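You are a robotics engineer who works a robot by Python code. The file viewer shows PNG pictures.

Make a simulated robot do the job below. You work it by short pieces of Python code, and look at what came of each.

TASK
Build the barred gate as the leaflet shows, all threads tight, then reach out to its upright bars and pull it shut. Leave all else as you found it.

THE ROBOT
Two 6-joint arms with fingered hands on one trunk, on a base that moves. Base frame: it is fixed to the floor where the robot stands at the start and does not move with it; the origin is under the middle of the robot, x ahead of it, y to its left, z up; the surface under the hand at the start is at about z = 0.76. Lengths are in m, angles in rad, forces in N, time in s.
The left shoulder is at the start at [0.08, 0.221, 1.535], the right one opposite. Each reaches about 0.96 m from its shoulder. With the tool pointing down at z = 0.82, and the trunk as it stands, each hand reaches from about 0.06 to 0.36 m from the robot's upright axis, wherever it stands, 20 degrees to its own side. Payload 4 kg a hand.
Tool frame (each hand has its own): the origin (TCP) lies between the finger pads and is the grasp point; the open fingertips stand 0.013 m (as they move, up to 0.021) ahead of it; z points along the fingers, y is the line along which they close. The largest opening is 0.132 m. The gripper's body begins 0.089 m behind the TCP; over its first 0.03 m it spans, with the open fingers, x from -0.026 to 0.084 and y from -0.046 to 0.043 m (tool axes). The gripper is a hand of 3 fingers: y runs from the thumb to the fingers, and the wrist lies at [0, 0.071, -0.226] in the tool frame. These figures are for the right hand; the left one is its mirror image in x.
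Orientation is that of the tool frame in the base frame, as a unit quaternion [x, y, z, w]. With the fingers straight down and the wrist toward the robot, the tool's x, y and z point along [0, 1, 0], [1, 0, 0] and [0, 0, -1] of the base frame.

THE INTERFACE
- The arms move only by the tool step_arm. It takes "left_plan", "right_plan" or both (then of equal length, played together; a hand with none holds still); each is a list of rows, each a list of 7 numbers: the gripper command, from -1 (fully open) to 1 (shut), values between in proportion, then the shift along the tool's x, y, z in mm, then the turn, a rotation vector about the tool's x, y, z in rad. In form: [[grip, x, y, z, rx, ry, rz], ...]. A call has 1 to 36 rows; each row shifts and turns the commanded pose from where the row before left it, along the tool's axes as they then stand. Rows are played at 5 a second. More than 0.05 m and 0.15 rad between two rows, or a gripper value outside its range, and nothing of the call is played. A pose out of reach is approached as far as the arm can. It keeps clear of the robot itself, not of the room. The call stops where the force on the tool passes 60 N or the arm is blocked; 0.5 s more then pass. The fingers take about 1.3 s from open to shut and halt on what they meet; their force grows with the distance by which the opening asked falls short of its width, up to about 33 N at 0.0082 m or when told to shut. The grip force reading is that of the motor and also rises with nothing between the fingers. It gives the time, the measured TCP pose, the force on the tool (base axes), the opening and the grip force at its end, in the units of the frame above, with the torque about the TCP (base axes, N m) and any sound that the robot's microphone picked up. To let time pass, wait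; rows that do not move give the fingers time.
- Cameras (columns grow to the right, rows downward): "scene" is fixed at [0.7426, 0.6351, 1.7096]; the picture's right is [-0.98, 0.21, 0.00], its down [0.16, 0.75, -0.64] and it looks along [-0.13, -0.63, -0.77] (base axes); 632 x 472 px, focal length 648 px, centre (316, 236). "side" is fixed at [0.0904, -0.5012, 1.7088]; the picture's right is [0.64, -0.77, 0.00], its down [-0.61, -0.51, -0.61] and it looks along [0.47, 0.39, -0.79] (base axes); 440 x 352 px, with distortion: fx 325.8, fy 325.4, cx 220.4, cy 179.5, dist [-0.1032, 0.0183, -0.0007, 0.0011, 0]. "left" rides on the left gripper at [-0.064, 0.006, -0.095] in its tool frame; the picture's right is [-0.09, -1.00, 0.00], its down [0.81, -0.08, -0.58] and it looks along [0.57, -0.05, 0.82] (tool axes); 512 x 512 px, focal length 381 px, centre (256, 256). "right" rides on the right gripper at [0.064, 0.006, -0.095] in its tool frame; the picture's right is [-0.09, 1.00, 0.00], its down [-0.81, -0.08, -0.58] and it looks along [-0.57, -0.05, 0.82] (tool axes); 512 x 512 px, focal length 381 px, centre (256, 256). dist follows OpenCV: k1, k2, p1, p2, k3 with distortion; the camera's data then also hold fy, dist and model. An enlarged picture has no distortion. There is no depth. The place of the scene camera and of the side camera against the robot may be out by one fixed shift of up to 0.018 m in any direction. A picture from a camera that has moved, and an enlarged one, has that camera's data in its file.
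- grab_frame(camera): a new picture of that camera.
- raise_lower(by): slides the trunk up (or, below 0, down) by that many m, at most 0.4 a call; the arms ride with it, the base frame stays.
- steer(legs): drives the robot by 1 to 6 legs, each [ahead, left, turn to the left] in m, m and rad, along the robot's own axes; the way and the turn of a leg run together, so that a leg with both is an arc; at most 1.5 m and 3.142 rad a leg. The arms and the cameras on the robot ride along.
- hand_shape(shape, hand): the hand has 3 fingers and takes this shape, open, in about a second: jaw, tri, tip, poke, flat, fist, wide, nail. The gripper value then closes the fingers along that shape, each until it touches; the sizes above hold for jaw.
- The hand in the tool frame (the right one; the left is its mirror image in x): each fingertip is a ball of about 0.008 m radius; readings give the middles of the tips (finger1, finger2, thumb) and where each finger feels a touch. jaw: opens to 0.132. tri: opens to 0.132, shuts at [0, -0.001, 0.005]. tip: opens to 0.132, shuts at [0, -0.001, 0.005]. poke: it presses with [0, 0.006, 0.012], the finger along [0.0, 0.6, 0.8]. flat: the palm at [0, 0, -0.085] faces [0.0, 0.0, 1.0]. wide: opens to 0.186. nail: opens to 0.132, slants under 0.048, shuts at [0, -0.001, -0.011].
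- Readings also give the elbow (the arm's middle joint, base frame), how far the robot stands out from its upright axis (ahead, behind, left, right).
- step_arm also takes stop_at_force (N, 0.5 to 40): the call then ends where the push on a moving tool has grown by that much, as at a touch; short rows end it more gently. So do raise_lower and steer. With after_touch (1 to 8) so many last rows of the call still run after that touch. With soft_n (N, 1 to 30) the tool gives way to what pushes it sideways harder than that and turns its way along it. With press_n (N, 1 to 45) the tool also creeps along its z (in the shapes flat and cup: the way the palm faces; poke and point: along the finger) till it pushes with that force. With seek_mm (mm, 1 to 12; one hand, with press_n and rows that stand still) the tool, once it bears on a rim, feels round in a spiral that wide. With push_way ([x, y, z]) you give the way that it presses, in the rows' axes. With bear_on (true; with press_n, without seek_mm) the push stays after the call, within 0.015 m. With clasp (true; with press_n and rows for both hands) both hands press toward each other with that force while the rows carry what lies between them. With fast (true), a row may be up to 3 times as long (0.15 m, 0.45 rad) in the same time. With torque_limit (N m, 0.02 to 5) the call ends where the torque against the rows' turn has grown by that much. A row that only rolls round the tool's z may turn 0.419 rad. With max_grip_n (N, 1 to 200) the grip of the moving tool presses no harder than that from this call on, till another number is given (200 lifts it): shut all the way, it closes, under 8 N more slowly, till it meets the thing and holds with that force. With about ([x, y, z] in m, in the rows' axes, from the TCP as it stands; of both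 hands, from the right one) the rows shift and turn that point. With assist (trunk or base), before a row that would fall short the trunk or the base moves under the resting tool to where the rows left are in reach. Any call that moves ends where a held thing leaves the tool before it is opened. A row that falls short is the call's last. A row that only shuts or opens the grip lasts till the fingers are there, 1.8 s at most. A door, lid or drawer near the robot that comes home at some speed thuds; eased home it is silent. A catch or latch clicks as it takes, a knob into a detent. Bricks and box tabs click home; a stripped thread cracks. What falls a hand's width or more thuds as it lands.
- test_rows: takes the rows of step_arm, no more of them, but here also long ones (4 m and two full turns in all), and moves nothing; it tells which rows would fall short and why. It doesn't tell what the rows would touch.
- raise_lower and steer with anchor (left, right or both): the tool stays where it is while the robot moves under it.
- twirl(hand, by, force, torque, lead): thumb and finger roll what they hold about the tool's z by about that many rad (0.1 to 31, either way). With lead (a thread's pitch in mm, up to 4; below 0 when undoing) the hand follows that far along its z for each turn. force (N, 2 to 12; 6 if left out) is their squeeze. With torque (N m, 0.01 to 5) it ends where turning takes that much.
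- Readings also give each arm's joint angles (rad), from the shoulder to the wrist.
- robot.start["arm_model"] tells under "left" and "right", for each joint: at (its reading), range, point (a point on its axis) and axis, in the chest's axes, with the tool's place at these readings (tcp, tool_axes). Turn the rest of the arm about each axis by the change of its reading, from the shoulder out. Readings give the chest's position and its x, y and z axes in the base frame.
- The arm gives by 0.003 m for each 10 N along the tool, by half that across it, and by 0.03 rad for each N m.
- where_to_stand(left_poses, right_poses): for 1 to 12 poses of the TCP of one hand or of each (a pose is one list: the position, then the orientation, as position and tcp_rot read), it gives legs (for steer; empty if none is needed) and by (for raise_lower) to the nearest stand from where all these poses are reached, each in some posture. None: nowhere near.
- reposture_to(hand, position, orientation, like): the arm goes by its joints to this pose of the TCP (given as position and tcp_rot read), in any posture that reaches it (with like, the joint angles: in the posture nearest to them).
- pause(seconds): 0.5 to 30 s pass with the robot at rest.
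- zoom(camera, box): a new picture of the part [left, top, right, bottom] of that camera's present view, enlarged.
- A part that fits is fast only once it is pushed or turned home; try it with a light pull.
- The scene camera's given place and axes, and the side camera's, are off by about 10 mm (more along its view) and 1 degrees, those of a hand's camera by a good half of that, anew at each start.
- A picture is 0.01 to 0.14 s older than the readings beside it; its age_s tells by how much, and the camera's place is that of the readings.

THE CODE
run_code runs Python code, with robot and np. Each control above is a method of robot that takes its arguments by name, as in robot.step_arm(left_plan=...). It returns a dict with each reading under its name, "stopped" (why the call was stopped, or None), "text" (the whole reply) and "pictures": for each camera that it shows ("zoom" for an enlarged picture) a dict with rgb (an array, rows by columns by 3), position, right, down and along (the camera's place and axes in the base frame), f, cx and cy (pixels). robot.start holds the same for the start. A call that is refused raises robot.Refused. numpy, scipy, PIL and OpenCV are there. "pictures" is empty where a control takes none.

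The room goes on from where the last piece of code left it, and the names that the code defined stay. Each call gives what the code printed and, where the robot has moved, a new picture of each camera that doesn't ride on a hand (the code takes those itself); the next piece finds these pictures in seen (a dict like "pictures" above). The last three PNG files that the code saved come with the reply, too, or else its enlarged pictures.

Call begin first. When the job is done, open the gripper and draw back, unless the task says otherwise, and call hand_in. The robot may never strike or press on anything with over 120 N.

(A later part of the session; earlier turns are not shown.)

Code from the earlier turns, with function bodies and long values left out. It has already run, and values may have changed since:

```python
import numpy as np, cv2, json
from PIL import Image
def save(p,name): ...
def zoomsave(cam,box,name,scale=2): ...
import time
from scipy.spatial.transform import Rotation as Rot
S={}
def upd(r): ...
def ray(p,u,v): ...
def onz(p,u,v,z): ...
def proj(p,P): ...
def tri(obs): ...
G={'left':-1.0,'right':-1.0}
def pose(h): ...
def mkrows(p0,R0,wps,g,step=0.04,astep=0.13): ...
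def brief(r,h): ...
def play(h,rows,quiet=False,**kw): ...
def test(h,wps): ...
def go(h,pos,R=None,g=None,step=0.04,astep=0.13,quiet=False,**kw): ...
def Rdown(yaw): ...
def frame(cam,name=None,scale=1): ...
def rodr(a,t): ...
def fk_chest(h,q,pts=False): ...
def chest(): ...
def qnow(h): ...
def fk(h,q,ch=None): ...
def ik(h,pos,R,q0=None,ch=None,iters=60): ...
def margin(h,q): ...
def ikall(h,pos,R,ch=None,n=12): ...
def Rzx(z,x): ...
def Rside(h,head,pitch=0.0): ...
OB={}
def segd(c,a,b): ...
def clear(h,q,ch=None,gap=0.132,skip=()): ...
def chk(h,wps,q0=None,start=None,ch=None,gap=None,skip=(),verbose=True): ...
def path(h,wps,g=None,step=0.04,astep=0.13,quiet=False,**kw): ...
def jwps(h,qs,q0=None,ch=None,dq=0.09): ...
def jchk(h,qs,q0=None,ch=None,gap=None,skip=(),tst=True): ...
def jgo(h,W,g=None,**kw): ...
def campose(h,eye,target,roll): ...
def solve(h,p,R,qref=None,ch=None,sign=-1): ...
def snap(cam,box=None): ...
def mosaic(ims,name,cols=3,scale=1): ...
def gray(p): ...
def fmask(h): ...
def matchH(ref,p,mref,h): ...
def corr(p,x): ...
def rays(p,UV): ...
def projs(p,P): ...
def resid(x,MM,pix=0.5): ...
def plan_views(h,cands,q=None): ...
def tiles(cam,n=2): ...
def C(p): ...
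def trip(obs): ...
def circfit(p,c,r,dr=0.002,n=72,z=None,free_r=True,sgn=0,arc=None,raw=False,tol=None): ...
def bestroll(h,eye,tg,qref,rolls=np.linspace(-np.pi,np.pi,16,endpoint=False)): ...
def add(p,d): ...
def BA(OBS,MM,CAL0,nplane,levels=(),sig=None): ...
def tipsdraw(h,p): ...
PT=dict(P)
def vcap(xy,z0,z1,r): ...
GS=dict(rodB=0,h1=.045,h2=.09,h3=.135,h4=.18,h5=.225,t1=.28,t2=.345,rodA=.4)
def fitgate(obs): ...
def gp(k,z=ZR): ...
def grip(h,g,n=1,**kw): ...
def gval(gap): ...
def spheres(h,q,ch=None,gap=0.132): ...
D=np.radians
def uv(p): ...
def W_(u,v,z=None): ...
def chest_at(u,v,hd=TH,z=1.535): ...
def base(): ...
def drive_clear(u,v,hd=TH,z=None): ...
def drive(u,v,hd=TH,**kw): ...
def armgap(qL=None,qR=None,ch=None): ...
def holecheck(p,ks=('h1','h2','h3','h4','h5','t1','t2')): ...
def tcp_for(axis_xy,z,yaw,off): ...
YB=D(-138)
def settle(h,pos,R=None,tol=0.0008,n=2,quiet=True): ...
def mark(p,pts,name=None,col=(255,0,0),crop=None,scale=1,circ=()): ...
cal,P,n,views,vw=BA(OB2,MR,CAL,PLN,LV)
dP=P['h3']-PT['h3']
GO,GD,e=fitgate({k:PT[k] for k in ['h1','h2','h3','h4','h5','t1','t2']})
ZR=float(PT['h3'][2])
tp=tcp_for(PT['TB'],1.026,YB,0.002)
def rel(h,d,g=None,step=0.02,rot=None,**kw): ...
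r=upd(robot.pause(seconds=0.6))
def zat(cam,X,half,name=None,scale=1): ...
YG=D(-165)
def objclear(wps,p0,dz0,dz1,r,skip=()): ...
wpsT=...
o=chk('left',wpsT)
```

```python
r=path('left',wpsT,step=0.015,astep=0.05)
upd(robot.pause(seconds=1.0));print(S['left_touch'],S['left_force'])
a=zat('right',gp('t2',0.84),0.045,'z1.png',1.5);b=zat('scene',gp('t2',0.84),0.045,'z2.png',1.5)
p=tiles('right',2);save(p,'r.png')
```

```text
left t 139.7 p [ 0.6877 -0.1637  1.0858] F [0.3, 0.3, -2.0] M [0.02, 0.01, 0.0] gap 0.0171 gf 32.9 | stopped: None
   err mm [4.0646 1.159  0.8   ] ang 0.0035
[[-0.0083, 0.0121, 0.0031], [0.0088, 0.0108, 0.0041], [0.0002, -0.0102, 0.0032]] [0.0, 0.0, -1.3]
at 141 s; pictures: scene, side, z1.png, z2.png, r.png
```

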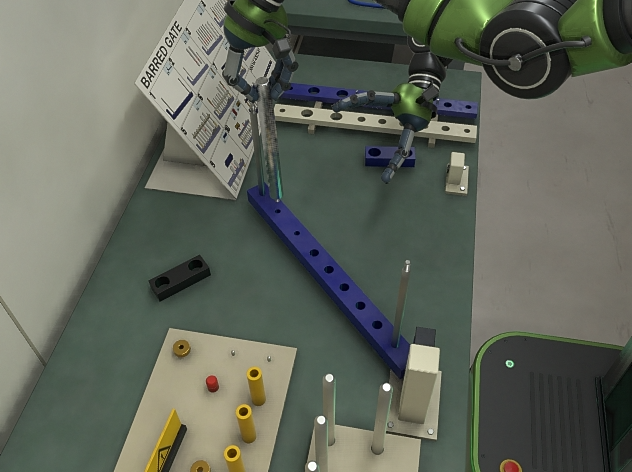

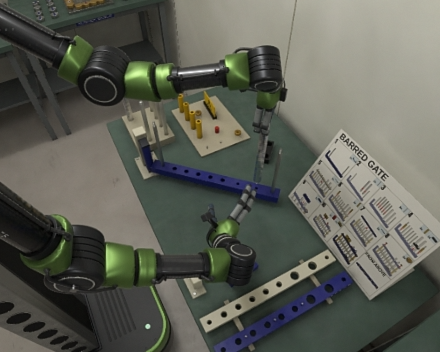

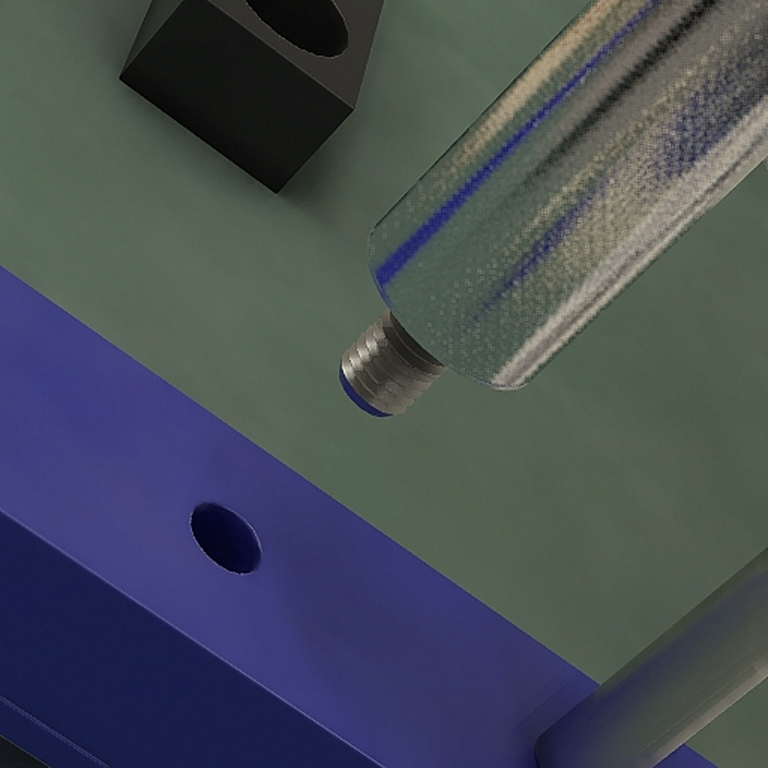

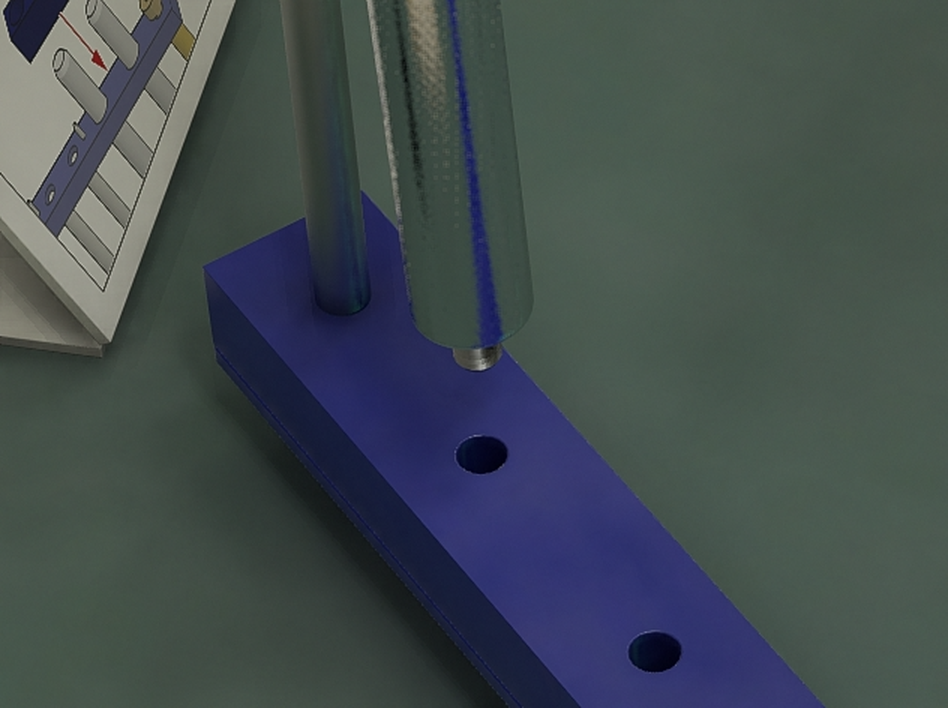

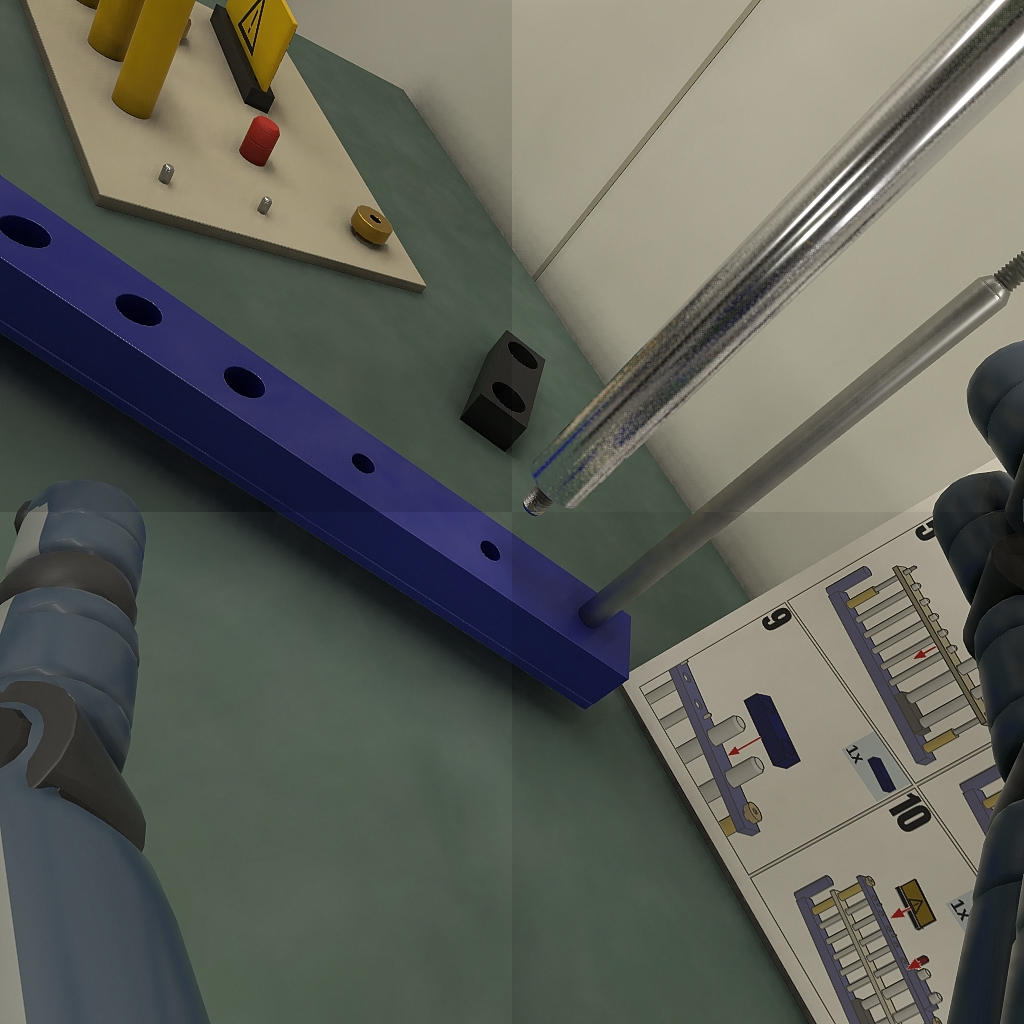

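```python
def reltri(ref,obs):
    """obs: (p, (u,v) of the thing, (u,v) of the reference point ref)"""
    L=[]
    for p,a_,b_ in obs:
        d=proj(C(p),ref)-np.array(b_);L.append((p,a_[0]+d[0],a_[1]+d[1]))
    return trip(L)
X,e=reltri(gp('t2'),[(a,np.array([372,385])/1.5,np.array([226,538])/1.5),(b,np.array([478,353])/1.5,np.array([481,454])/1.5)]);print((X-gp('t2'))*1000,e)
X2,e=reltri(gp('t2'),[(a,np.array([447,310])/1.5,np.array([226,538])/1.5),(b,np.array([473,302])/1.5,np.array([481,454])/1.5)]);print((X2-gp('t2'))*1000,e)
pp,R=pose('left');print('top',(pp+R.apply([0,0.003,0])-gp('t2'))*1000)
for z in(a,b): print(proj(C(z),gp('t2'))*1.5)
```

```text
[-1.1315  0.6634 30.9148] [0.1, 0.1]
[-1.1939  0.4875 45.2505] [0.2, 0.2]
top [  3.9662   1.3533 275.7084]
[236.7031 529.7666]
[482.9523 453.0398]
at 141 s; pictures: none, as the robot has not moved
```

```python
def mv(h,d=(0,0,0),rot=(0,0,0),about=None,g=None,step=0.01,astep=0.03,**kw):
    p,R=pose(h);Rr=Rot.from_rotvec(rot);about=p if about is None else np.array(about)
    p1=about+Rr.apply(p-about)+np.array(d,float)
    return play(h,mkrows(p,R,[(p1,Rr*R)],G[h] if g is None else g,step,astep),**kw)
mv('left',[0.0011,-0.0007,-0.025],[0.002,-0.018,0],about=X,step=0.005)
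upd(robot.pause(seconds=0.6))
a=zat('right',gp('t2',0.82),0.025,'z1.png',1.5);b=zat('scene',gp('t2',0.82),0.025,'z2.png',1.5)
```

```text
left t 142.3 p [ 0.6842 -0.1639  1.0629] F [-0.6, -1.1, -2.4] M [0.01, 0.02, 0.04] gap 0.0173 gf 33.3 | stopped: None
at 143 s; pictures: scene, side, z1.png, z2.png
```

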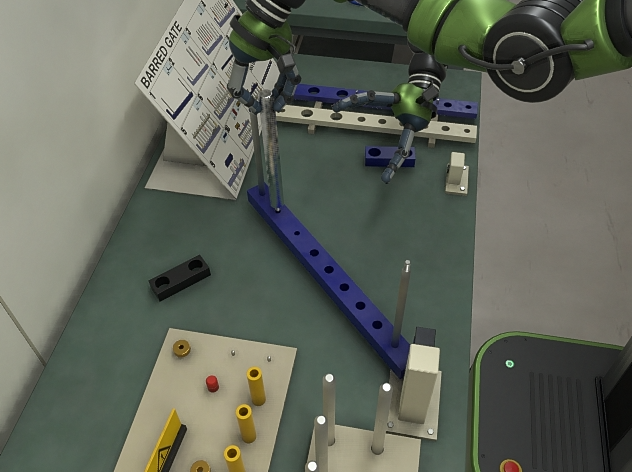

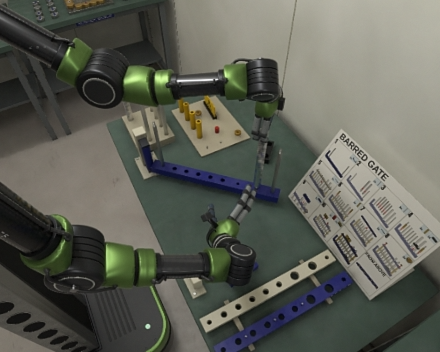

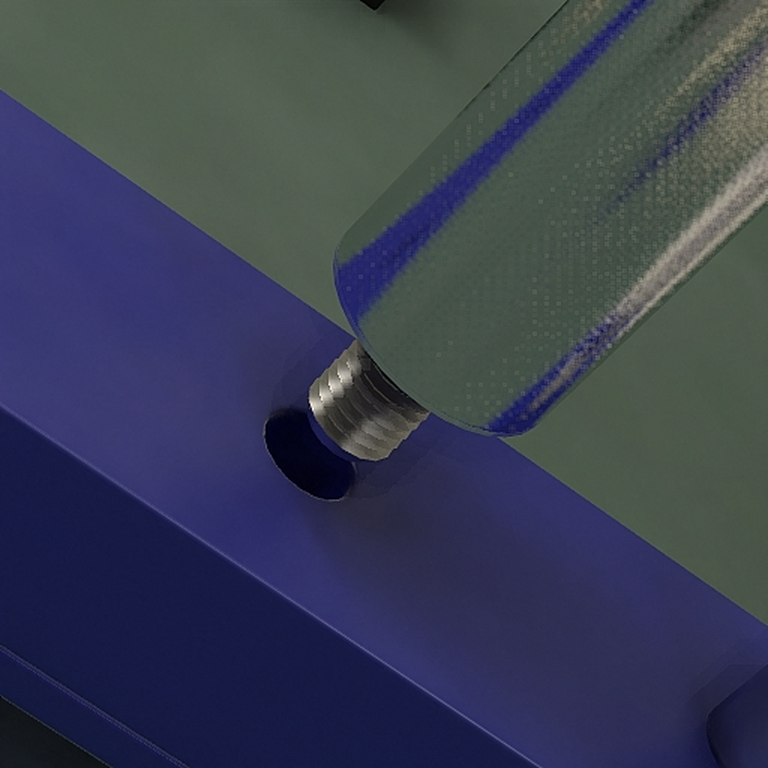

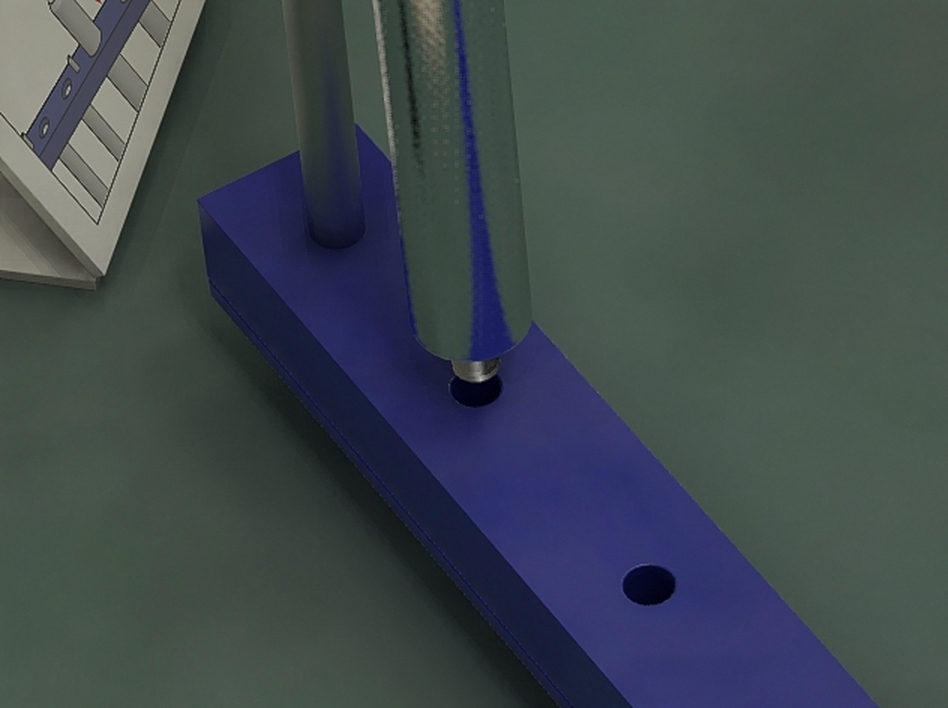

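```python
r=mv('left',[0,0,-0.016],step=0.002,stop_at_force=3);print(r['text'][:300])
upd(robot.pause(seconds=0.6));print(S['left_mean force'],S['left_position'])
a=zat('right',gp('t2',0.82),0.025,'z1.png',1.5)
```

```text
left t 145.2 p [ 0.6829 -0.1639  1.0474] F [-2.6, -3.0, -3.1] M [-0.06, 0.13, -0.02] gap 0.0177 gf 33.1 | stopped: stopped in row 8 (left hand): the force on the tool changed by as much as was asked; the commanded pose now lies on the row's line, as far along as the tool got
t: 145.2
left_position: [0.6829, -0.1639, 1.0474]
left_tcp_rot: [0.794, -0.608, 0.004, -0.003]
left_force: [-2.6, -3.0, -3.1]
left_moment: [-0.06, 0.13, -0.02]
left_finger_gap: 0.0177
left_grasp_force: 33.1
left_shape: tip
left_fingertips: [[-0.0121, 0.0163, 0.004], [0.0123, 0.0166, 0.0045], [0.0008
[-2.61, -2.59, -2.45] [0.683, -0.1638, 1.0474]
at 146 s; pictures: scene, side, z1.png
```

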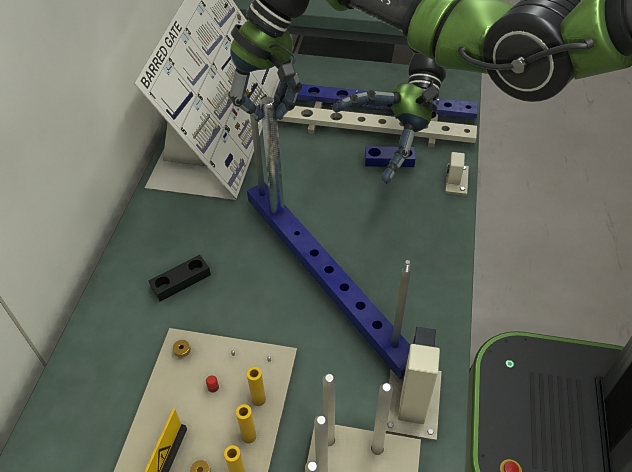

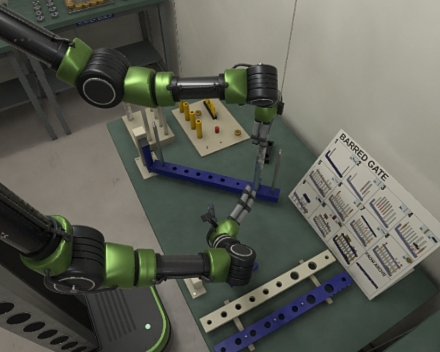

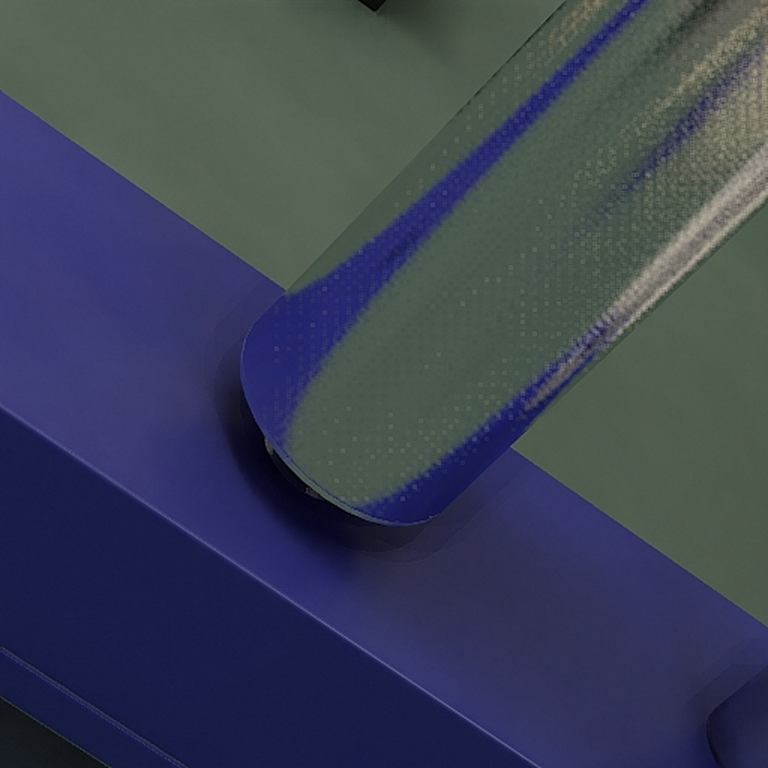

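```python
def meanF(h,t=0.6):
    upd(robot.pause(seconds=t));return np.array(S[h+'_mean force'])
mv('left',[-0.001,-0.001,0]);print(meanF('left'))
r=upd(robot.twirl(hand='left',by=6.0,force=8,lead=1.5));print(r['text'])
a=zat('right',gp('t2',0.82),0.025,'z1.png',1.5)
```

```text
left t 146.3 p [ 0.6829 -0.1639  1.0474] F [-1.7, -2.6, -1.3] M [-0.09, 0.1, -0.02] gap 0.0177 gf 33.1 | stopped: None
[-1.94 -2.34 -2.48]
t: 212.6
left_position: [0.6769, -0.1655, 1.0458]
left_tcp_rot: [-0.614, 0.789, 0.0, 0.004]
left_force: [0.2, 1.2, 0.4]
left_mean force: [0.01, -0.5, -0.21]
left_moment: [-0.03, -0.03, 0.01]
left_finger_gap: 0.0256
left_grasp_force: 0.0
left_shape: tip
left_fingertips: [[-0.0118, 0.0213, 0.005], [0.0121, 0.0208, 0.0064], [-0.0002, -0.0218, 0.0038]]
left_joint angles: [-0.49, 0.661, 0.0, 1.052, -0.433, -1.147, -2.457]
left_elbow: [0.3843, 0.1167, 1.2612]
right_position: [0.5155, -0.1798, 0.939]
right_tcp_rot: [0.603, 0.434, 0.666, 0.068]
right_force: [-0.3, 1.0, -0.2]
right_mean force: [-0.05, -0.11, -0.2]
right_moment: [-0.02, 0.04, -0.01]
right_finger_gap: 0.1318
right_grasp_force: 0.1
right_shape: jaw
right_fingertips: [[0.0129, 0.0744, 0.0055], [-0.012, 0.0741, 0.0055], [0.0001, -0.0748, 0.0041]]
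right_joint angles: [0.293, 0.098, 0.0, 1.119, 1.007, -1.567, -0.948]
right_elbow: [0.1073, -0.1423, 1.1636]
trunk travel left (down, up): [-0.787, 0.053]
robot x, y, heading: [0.0588, 0.1373, -0.382]
stands out: [0.752, 0.29, 0.316, 0.392]
chest position: [0.0617, 0.137, 1.5343]
chest axes: [[0.9285, -0.3713, -0.0027], [0.3713, 0.9285, 0.0009], [0.0022, -0.0018, 1.0]]
fingers rolled: 5.411
strokes: 10
at 213 s; pictures: scene, side, z1.png
```

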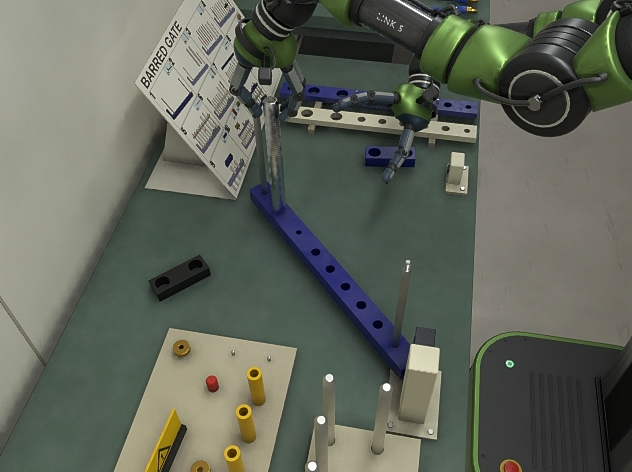

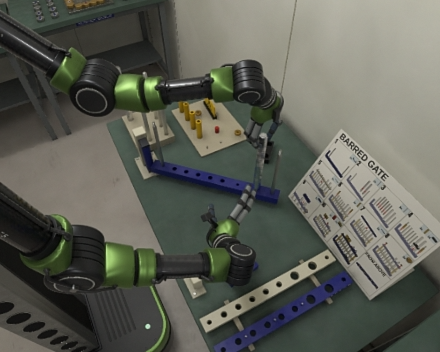

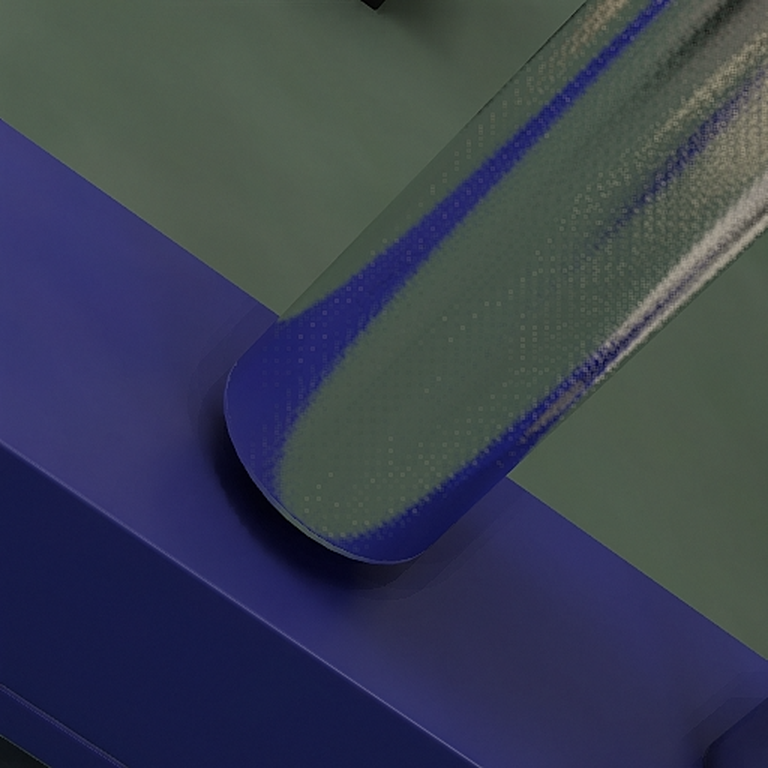

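```python
HINGE=GO-GD*0.05
def gate_from_scene(ks=('h1','h2','h3','h4','h5','t1'),dr=0.005,apply=True):
    z=snap('scene',[255,190,445,332]);out={}
    for k in ks:
        best=None
        for off in (0,0.005,-0.005,0.01,-0.01,0.015,-0.015):
            c0=gp(k)+np.r_[-GD[1],GD[0],0]*off*(GS[k]+0.05)/0.3
            c,rr,q=circfit(z,c0,0.008 if k[0]=='h' else 0.005,dr=0.003,sgn=1,n=48)
            if q>0.85 and abs(rr-(0.008 if k[0]=='h' else 0.005))<0.0006:best=c;break
        if best is not None:out[k]=best
    o,d,e=fitgate(out);print('gate',o,np.degrees(np.arctan2(d[1],d[0])),'n',len(out),'res',np.abs(e).max().round(2))
    return o,d
G0=(GO.copy(),GD.copy())
GO,GD=gate_from_scene();print(G0,np.degrees(np.arctan2(G0[1][1],G0[1][0])),gp('t2'))
r=upd(robot.twirl(hand='left',by=14.0,force=8,lead=1.5,torque=0.2));brief(r,'left');print(r['text'].split('chest axes')[1])
GO,GD=gate_from_scene();print(gp('t2'))
a=zat('right',gp('t2',0.82),0.025,'z1.png',1.5)
```

```text
gate [0.546  0.1527] -67.72170932845023 n 6 res 0.15
(array([0.5464, 0.1521]), array([ 0.3893, -0.9211])) -67.08635180023005 [ 0.6768 -0.1666  0.8102]
left t 277.4 p [ 0.6741 -0.1666  1.0401] F [-0.6, -0.5, 0.7] M [-0.01, 0.03, 0.01] gap 0.0267 gf 0.1 | stopped: None
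: [[0.9285, -0.3713, -0.0027], [0.3713, 0.9285, 0.0009], [0.0021, -0.0019, 1.0]]
fingers rolled: 4.887
strokes: 9
gate [0.5458 0.1526] -68.084336176055 n 6 res 0.19
[ 0.6745 -0.1675  0.8102]
at 277 s; pictures: scene, side, z1.png
```

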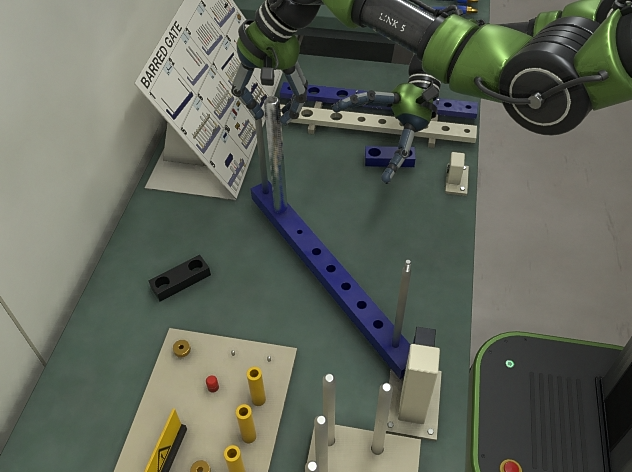

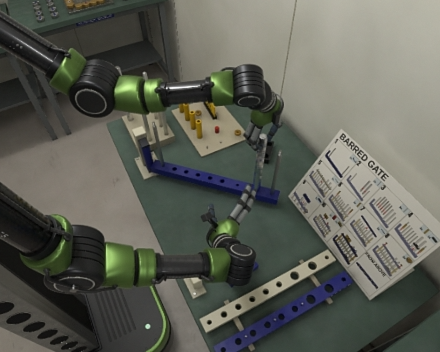

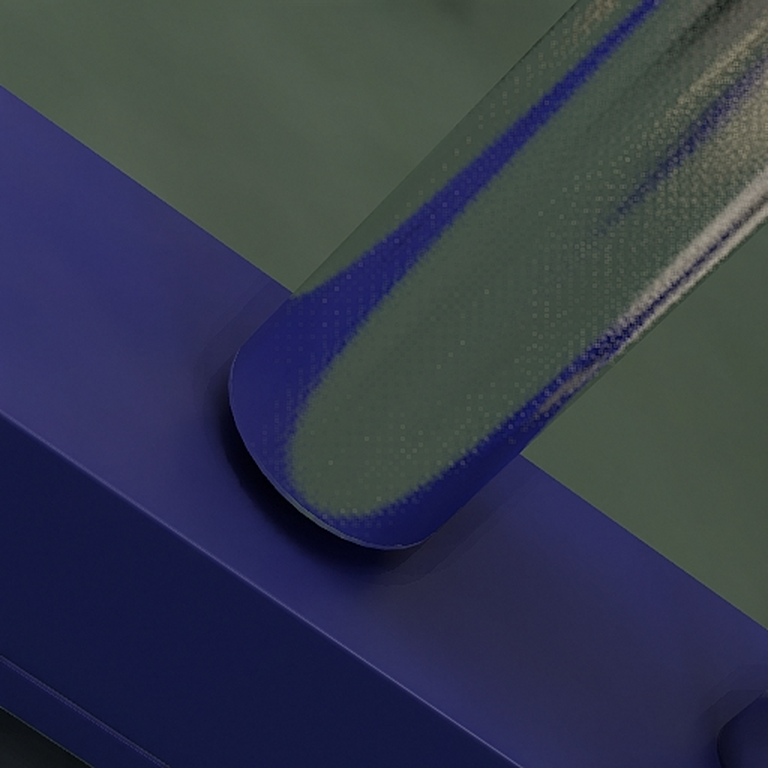

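```python
def tw(h,by,**kw):
    t0=time.time();r=upd(robot.twirl(hand=h,by=by,**kw));brief(r,h);print('   ',r['text'].split('chest axes')[1].split('\n',1)[-1].replace('\n',' | '),'wall %.0f'%(time.time()-t0));return r
ims=[]
for i in range(3):
    r=tw('left',14.0,force=8,lead=1.5,torque=0.2)
    GO,GD=gate_from_scene();ims.append(zat('right',gp('t2',0.815),0.025))
    if r['stopped']:break
mosaic(ims,'m.png',3,0.8)
```

```text
left t 337.1 p [ 0.6727 -0.1667  1.037 ] F [-0.4, 0.3, 0.1] M [0.02, 0.02, 0.01] gap 0.0267 gf 0.1 | stopped: None
    fingers rolled: 4.189 | strokes: 8 wall 69
gate [0.5456 0.1525] -68.17645192248015 n 6 res 0.16
left t 403.2 p [ 0.6735 -0.1672  1.0348] F [0.5, -0.3, 0.2] M [-0.01, 0.01, 0.0] gap 0.0254 gf 0.0 | stopped: None
    fingers rolled: 4.712 | strokes: 9 wall 83
gate [0.5457 0.1526] -68.13507537803471 n 6 res 0.19
left t 467.8 p [ 0.6693 -0.1691  1.0315] F [0.3, 0.1, 0.6] M [0.0, 0.03, 0.0] gap 0.0263 gf 0.1 | stopped: None
    fingers rolled: 4.887 | strokes: 9 wall 59
gate [0.5452 0.1524] -68.73901792302732 n 6 res 0.18
at 468 s; pictures: scene, side, m.png
```

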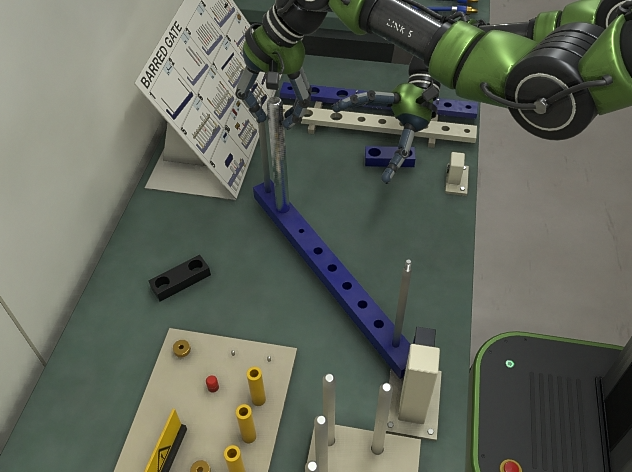

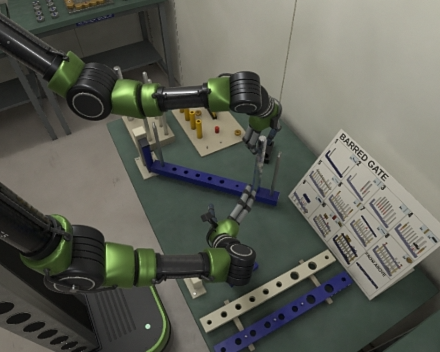

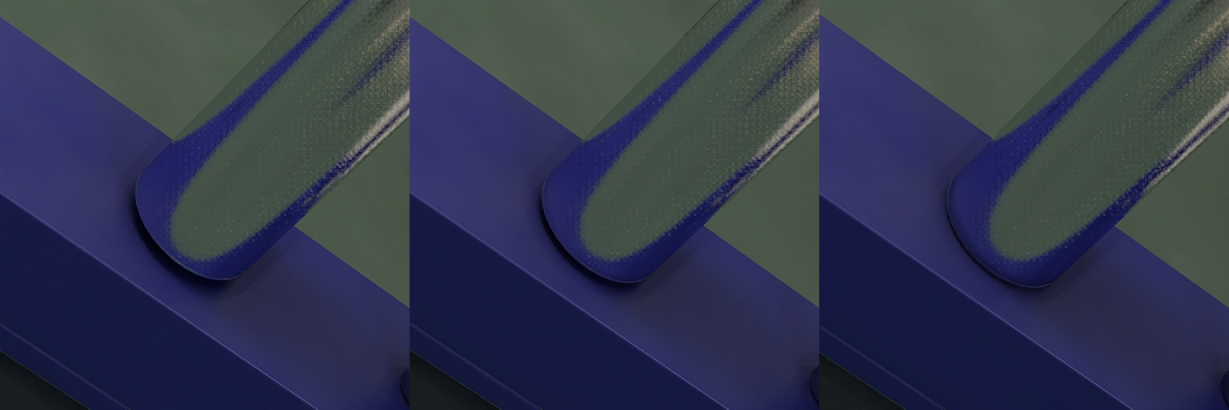

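```python
ims=[]
for i in range(2):
    r=tw('left',14.0,force=8,lead=1.5,torque=0.2)
    GO,GD=gate_from_scene();ims.append(zat('right',gp('t2',0.815),0.025))
    if r['stopped']:break
mosaic(ims,'m.png',2,1)
```

```text
left t 527.5 p [ 0.668  -0.1701  1.0282] F [-0.1, -0.2, 0.9] M [-0.01, 0.0, 0.03] gap 0.0271 gf 0.2 | stopped: the twist at the wrist rose to the torque asked for
    fingers rolled: 2.199 | strokes: 7 | stopped: the twist at the wrist rose to the torque asked for wall 68
gate [0.5447 0.1522] -69.21523914211997 n 6 res 0.18
at 528 s; pictures: scene, side, m.png
```

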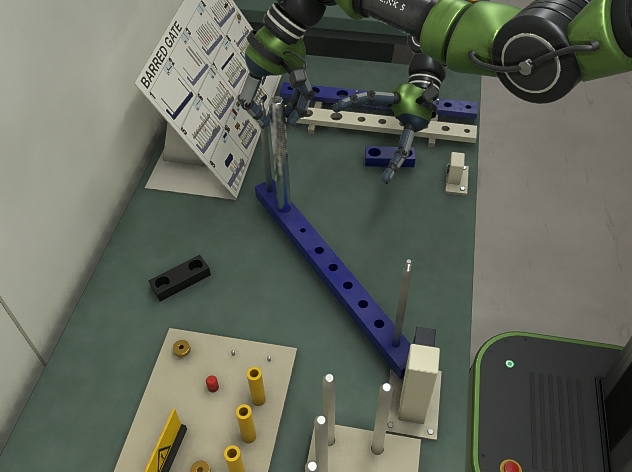

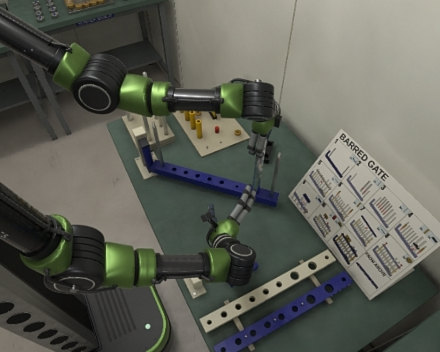

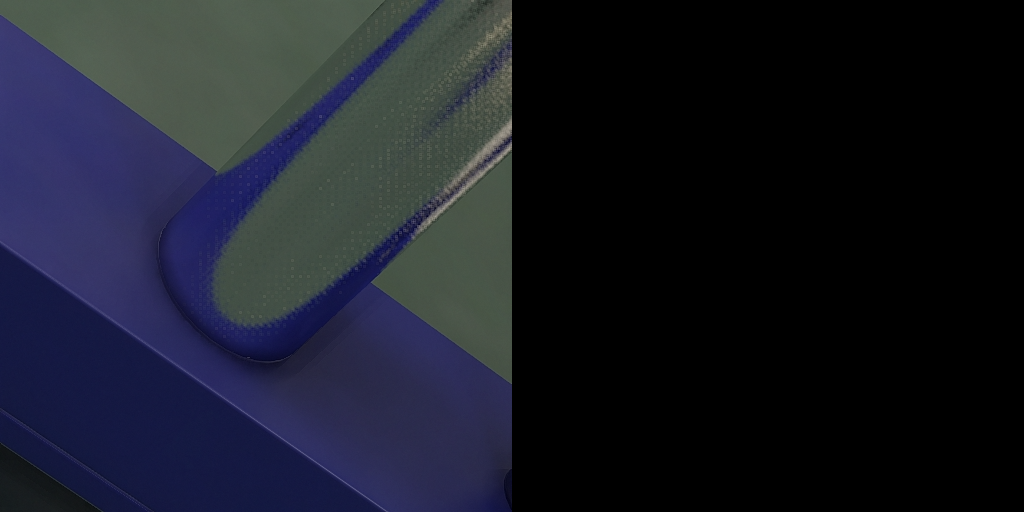

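```python
def circ3(T):
    T=np.array(T)[:,:2];x=np.linalg.solve(np.c_[2*T,np.ones(3)],(T**2).sum(1));return x[:2],np.sqrt(x[2]+x[:2]@x[:2])
def meanM(h,n=4):
    M=[];F=[]
    for i in range(n):
        upd(robot.pause(seconds=0.5));M.append(S[h+'_moment']);F.append(S[h+'_mean force'])
    return np.mean(M,0),np.mean(F,0)
def yawof(h):
    y=pose(h)[1].as_matrix()[:,1];return np.degrees(np.arctan2(y[1],y[0]))
print(yawof('left'))
r=grip('left',1,n=2);print(S['left_touch'],circ3(S['left_touch']));print(meanM('left'))
for i in range(6):
    r=play('left',[[1,0,0,0,0,0,0.025]]*2,quiet=True,about=[0,0.003,0],torque_limit=0.4)
    M,F=meanM('left',2);print(i,round(yawof('left'),1),M,F,r['stopped'],[l for l in r['text'].split('\n') if 'sound' in l or 'heard' in l])
    if abs(M[2])>0.42 or r['stopped']:break
```

```text
-168.59451439144172
left t 530.0 p [ 0.6668 -0.1702  1.0269] F [-1.3, 1.0, -2.5] M [-0.05, 0.11, 0.0] gap 0.0178 gf 32.7 | stopped: None
[[-0.0073, 0.0097, 0.0052], [0.0092, 0.0118, 0.0051], [0.0011, -0.0111, 0.0024]] (array([0.0021, 0.0014]), np.float64(0.012558338916000689))
(array([-0.0175,  0.1125,  0.04  ]), array([-0.68  ,  1.375 , -2.7525]))
0 -171.2 [-0.03   0.105  0.21 ] [-0.66   1.725 -3.1  ] None []
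1 -174.2 [-0.085  0.09   0.245] [-0.88   1.3   -3.165] None []
2 -176.9 [-0.05   0.095  0.28 ] [-0.61   1.515  0.   ] None []
3 -179.9 [-0.055  0.08   0.305] [-0.96  1.3  -0.24] None []
4 177.5 [-0.035  0.07   0.29 ] [-0.77   2.735  0.105] None []
5 174.7 [-0.04   0.105  0.365] [-0.845  0.905 -0.73 ] None []
at 542 s; pictures: scene, side
```

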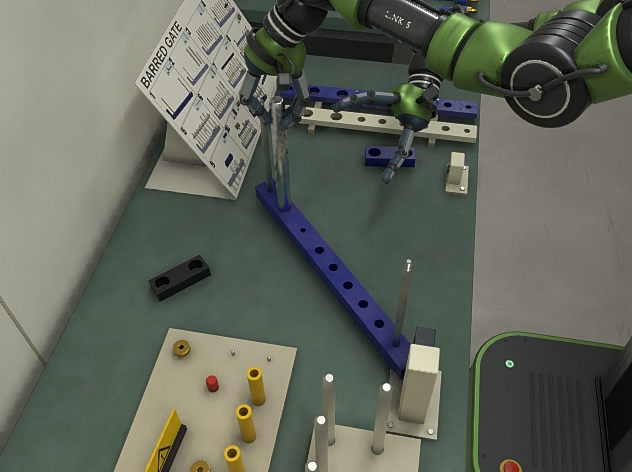

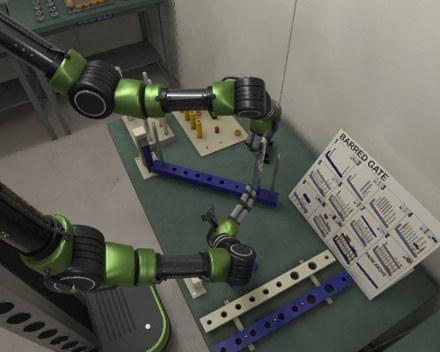

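```python
def extra(r):
    known=('t:','left_','right_','trunk','robot x','stands','chest','left joints','right joints')
    return [l for l in r['text'].split('\n') if not l.startswith(known)]
for i in range(9):
    r=play('left',[[1,0,0,0,0,0,0.025]]*2,quiet=True,about=[0,0.002,0],torque_limit=0.4)
    M,F=meanM('left',2);print(i,round(yawof('left'),1),M,F,extra(r),np.round(qnow('left')[3:],2))
    if abs(M[2])>0.58 or r['stopped']:break
```

```text
0 172.0 [-0.04   0.125  0.4  ] [-2.22   1.11   0.005] [] [-0.57 -1.15 -2.28]
1 169.2 [-0.005  0.07   0.345] [-1.61   0.065 -0.1  ] [] [-0.54 -1.13 -2.33]
2 166.3 [-0.05  0.05  0.42] [-1.65 -1.75 -0.15] [] [-0.52 -1.12 -2.39]
3 163.4 [-0.05  0.12  0.53] [-1.455 -2.525 -0.06 ] [] [-0.48 -1.09 -2.44]
4 160.6 [-0.085  0.075  0.605] [-1.4   -3.155 -2.09 ] [] [-0.45 -1.08 -2.5 ]
at 551 s; pictures: scene, side
```

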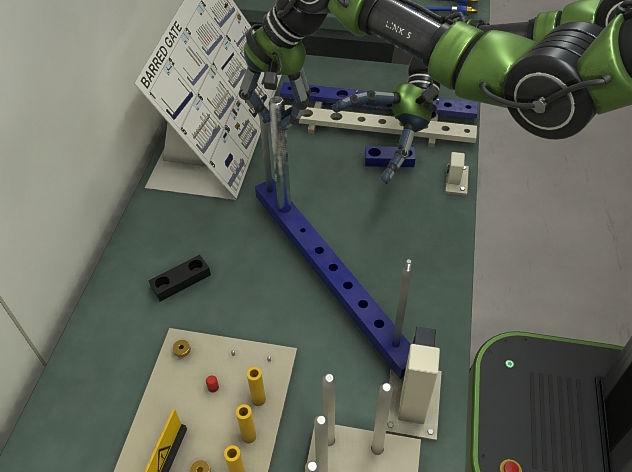

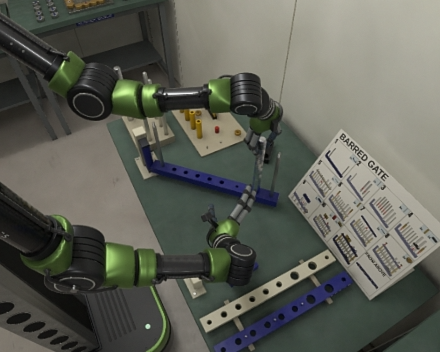

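```python
grip('left',gval(0.045),n=1)
mv('left',[0,0,0.085],step=0.015)
GO,GD=gate_from_scene()
z=zat('scene',gp('t2',1.058),0.04);c,rr,q=circfit(z,gp('t2',1.058),0.0095,dr=0.004,sgn=-1);print((c-gp('t2',1.058))*1000,rr,q)
def gate_obs():
    OB['rodA']=vcap(gp('rodA'),.76,1.023,.007);OB['rodB']=vcap(gp('rodB'),.76,1.023,.007);OB['rail']=(gp(-0.03,.795),gp(0.415,.795),0.022)
    for k in DONE:OB['g'+k]=vcap(gp(k),.8,DONE[k][0],DONE[k][1])
DONE={'t2':(1.06,0.013)};gate_obs()
YB=D(-125)
wps=[(W_(0.56,0.25,1.12),Rdown(D(-160))),(W_(0.46,0.5,1.12),Rdown(D(-135))),(tcp_for(PT['TA'],1.11,YB,0.003),Rdown(YB))]
o=chk('left',wps);mark(z,[gp('t2',1.058)],'z1.png');
```

```text
left t 553.2 p [ 0.6678 -0.1722  1.0258] F [0.1, 0.0, 0.1] M [-0.01, 0.0, 0.02] gap 0.0446 gf 0.0 | stopped: None
left t 554.8 p [ 0.6673 -0.1709  1.1134] F [0.7, -0.3, 1.0] M [-0.03, 0.0, -0.01] gap 0.0446 gf 0.0 | stopped: None
gate [0.5448 0.1522] -69.16935377610503 n 6 res 0.17
[-0.2305 -3.3853  0.    ] 0.00998777902696995 0.6527777777777778
  err 0.0000 margin 0.26 jump 0.07 minq5 1.33 clear (0.041, 'th-gt2') q [-0.38  0.31  1.84 -0.62 -1.75 -2.28]
  err 0.0000 margin 0.21 jump 0.05 minq5 1.76 clear (0.087, 'f-rodB') q [ 0.18  0.08  2.16 -0.58 -1.77 -2.41]
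  err 0.0000 margin 0.26 jump 0.05 minq5 1.62 clear (0.048, 'th-TA') q [ 0.61  0.17  2.01 -0.44 -1.62 -2.56]
at 555 s; pictures: scene, side, z1.png
```

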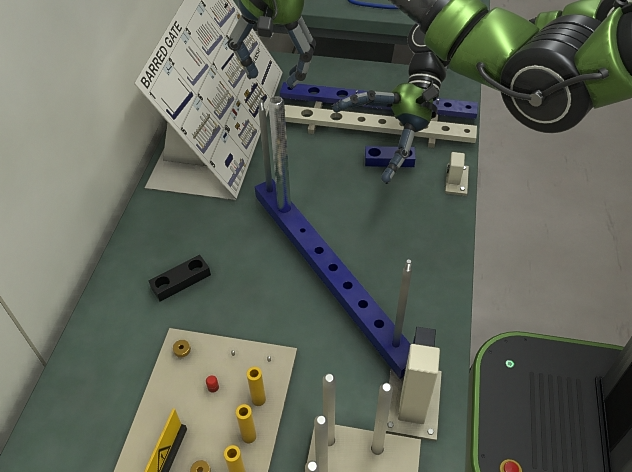

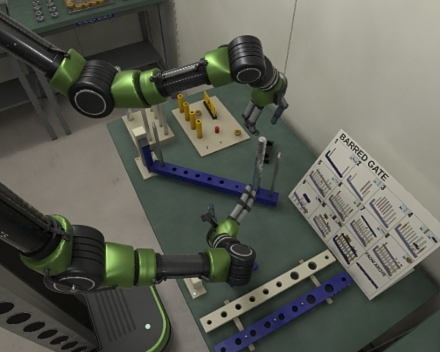

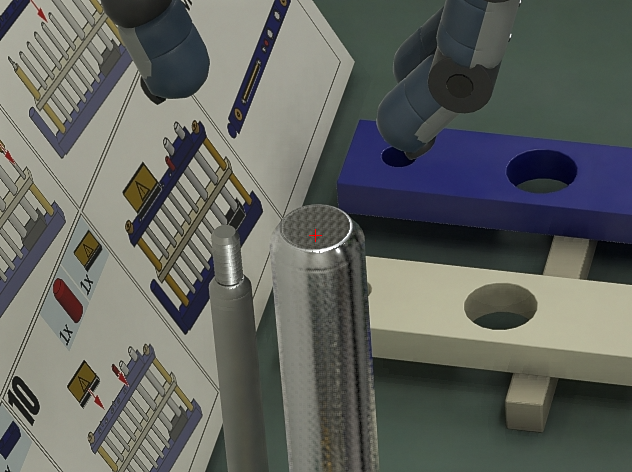

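```python
path('left',wps,step=0.03,astep=0.1)
tp=tcp_for(PT['TA'],1.026,YB,0.003)
settle('left',tp+[0,0,0.074],Rdown(YB));upd(robot.pause(seconds=0.5))
z=zat('left',PT['TA'],0.03);c,rr,q=circfit(z,PT['TA'],0.0095,dr=0.003,sgn=-1);print('TA seen',(c-PT['TA'])*1000,rr,q)
assert np.linalg.norm(c-PT['TA'])<0.003
go('left',tp+[0,0,0.04],Rdown(YB),step=0.02,quiet=True)
r=go('left',tp,Rdown(YB),step=0.01,stop_at_force=5)
settle('left',tp,Rdown(YB))
grip('left',gval(0.03));grip('left',1,n=2);print(S['left_touch'],circ3(S['left_touch']))
rel('left',[0,0,0.012],step=0.004,stop_at_force=20)
rel('left',[0,0,0.046],step=0.008,stop_at_force=8);print(meanF('left'))
OB.pop('TA')
wpsT=[(W_(0.35,0.6,1.085),Rdown(D(-128))),(W_(0.335,0.52,1.085),Rdown(D(-138))),(W_(0.33,0.40,1.085),Rdown(D(-150))),(W_(0.39,0.27,1.085),Rdown(D(-158))),(W_(0.55,0.17,1.09),Rdown(D(-158))),(tcp_for(gp('t1'),1.09,D(-150),0.003),Rdown(D(-150)))]
o=chk('left',wpsT);print(objclear(wpsT,pose('left')[0],0,0.235,0.0125),[armgap(qL=x[4]) for x in o])
print(test('left',wpsT)['text'])
```

```text
left t 559.9 p [0.6458 0.463  1.1066] F [0.2, -0.3, 0.5] M [0.01, -0.01, 0.01] gap 0.0446 gf 0.0 | stopped: None
   err mm [ 0.3602  3.1256 -3.4   ] ang 0.0063
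settled err [ 0.4 -0.3  0. ] [ 0.0013 -0.0025  0.0015]
TA seen [-0.3129 -0.8385  0.    ] 0.009465092916981055 0.8055555555555556
left t 564.7 p [0.6464 0.4583 1.0257] F [0.1, 0.1, -0.6] M [-0.02, 0.02, 0.03] gap 0.0446 gf 0.0 | stopped: None
   err mm [ 0.9602 -1.5744 -0.3   ] ang 0.0047
settled err [ 1.9  0.3 -0.6] [0.0006 0.0019 0.0015]
left t 566.9 p [0.6471 0.4602 1.0258] F [0.2, -0.9, -0.2] M [-0.02, 0.0, -0.05] gap 0.0282 gf 0.0 | stopped: None
left t 568.2 p [0.647  0.4601 1.0249] F [-0.7, -0.4, 0.5] M [-0.01, 0.05, -0.01] gap 0.0163 gf 23.3 | stopped: None
[[-0.0081, 0.012, 0.0052], [0.0079, 0.0106, 0.0048], [0.0004, -0.0099, 0.0027]] (array([-0.0009,  0.0022]), np.float64(0.012165597011183428))
left t 569.3 p [0.6449 0.461  1.0376] F [-0.1, 0.4, -1.0] M [-0.1, 0.05, 0.0] gap 0.0165 gf 32.9 | stopped: None
left t 571.6 p [0.6465 0.4612 1.0832] F [-0.5, 0.8, -2.0] M [0.01, 0.02, 0.02] gap 0.0167 gf 33.1 | stopped: None
[-0.01 -0.06 -2.5 ]
  err 0.0000 margin 0.30 jump 0.05 minq5 1.56 clear (0.127, 'f-b3') q [ 0.56 -0.13  2.27 -0.44 -1.58 -2.54]
  err 0.0000 margin 0.16 jump 0.05 minq5 1.57 clear (0.131, 'f-b5') q [ 0.35 -0.29  2.41 -0.46 -1.57 -2.51]
  err 0.0000 margin 0.09 jump 0.08 minq5 1.58 clear (0.12, 'f-rodB') q [-0.14 -0.39  2.48 -0.59 -1.67 -2.29]
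  err 0.0000 margin 0.11 jump 0.07 minq5 1.71 clear (0.076, 'th-rodB') q [-0.53 -0.12  2.26 -0.7  -1.84 -2.14]
  err 0.0000 margin 0.16 jump 0.07 minq5 1.77 clear (0.085, 'th-rodB') q [-0.55  0.36  1.67 -0.68 -1.77 -2.06]
  err 0.0000 margin 0.25 jump 0.10 minq5 1.69 clear (0.039, 'f-gt2') q [-0.51  0.63  1.23 -0.69 -1.69 -1.88]
(0.026, 'rail') [0.292, 0.292, 0.292, 0.236, 0.151, 0.131]
every row is in reach
left fingertips at the last pose, as now bent (base frame): [[0.627, -0.106, 1.085], [0.639, -0.127, 1.085], [0.659, -0.102, 1.087]]
at 572 s; pictures: scene, side, 328_zoom.png
```

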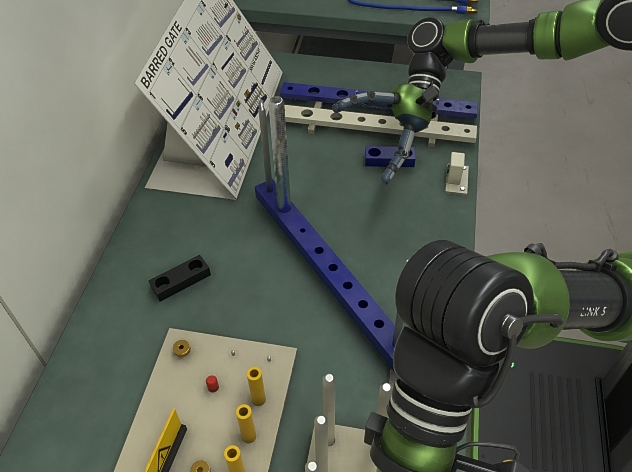

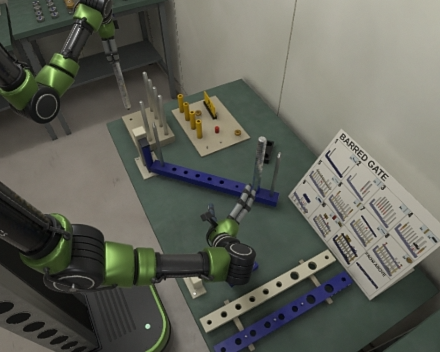

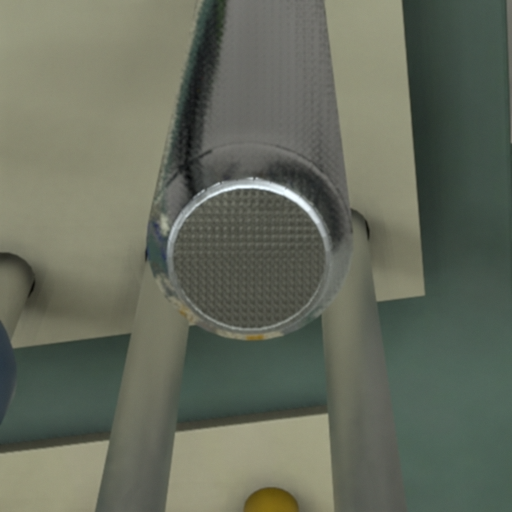

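```python
r=path('left',wpsT,step=0.015,astep=0.05)
mv('left',[0,0,-0.015],step=0.005)
upd(robot.pause(seconds=1.0));print(S['left_touch'],S['left_force'])
a=zat('right',gp('t1',0.825),0.03,'z1.png',1.5);b=zat('scene',gp('t1',0.825),0.03,'z2.png',1.5)
```

```text
left t 584.2 p [ 0.6473 -0.1085  1.0904] F [0.4, -0.7, -1.5] M [-0.01, -0.03, 0.0] gap 0.0165 gf 32.8 | stopped: None
   err mm [ 0.3584 -0.4984  0.4   ] ang 0.0033
left t 585.1 p [ 0.648  -0.1097  1.0738] F [-0.1, 0.2, -2.1] M [0.02, -0.01, 0.0] gap 0.0165 gf 32.9 | stopped: None
[[-0.0083, 0.011, 0.0045], [0.0084, 0.0114, 0.0037], [0.0005, -0.0107, 0.0032]] [-0.5, -0.5, -2.8]
at 586 s; pictures: scene, side, z1.png, z2.png
```

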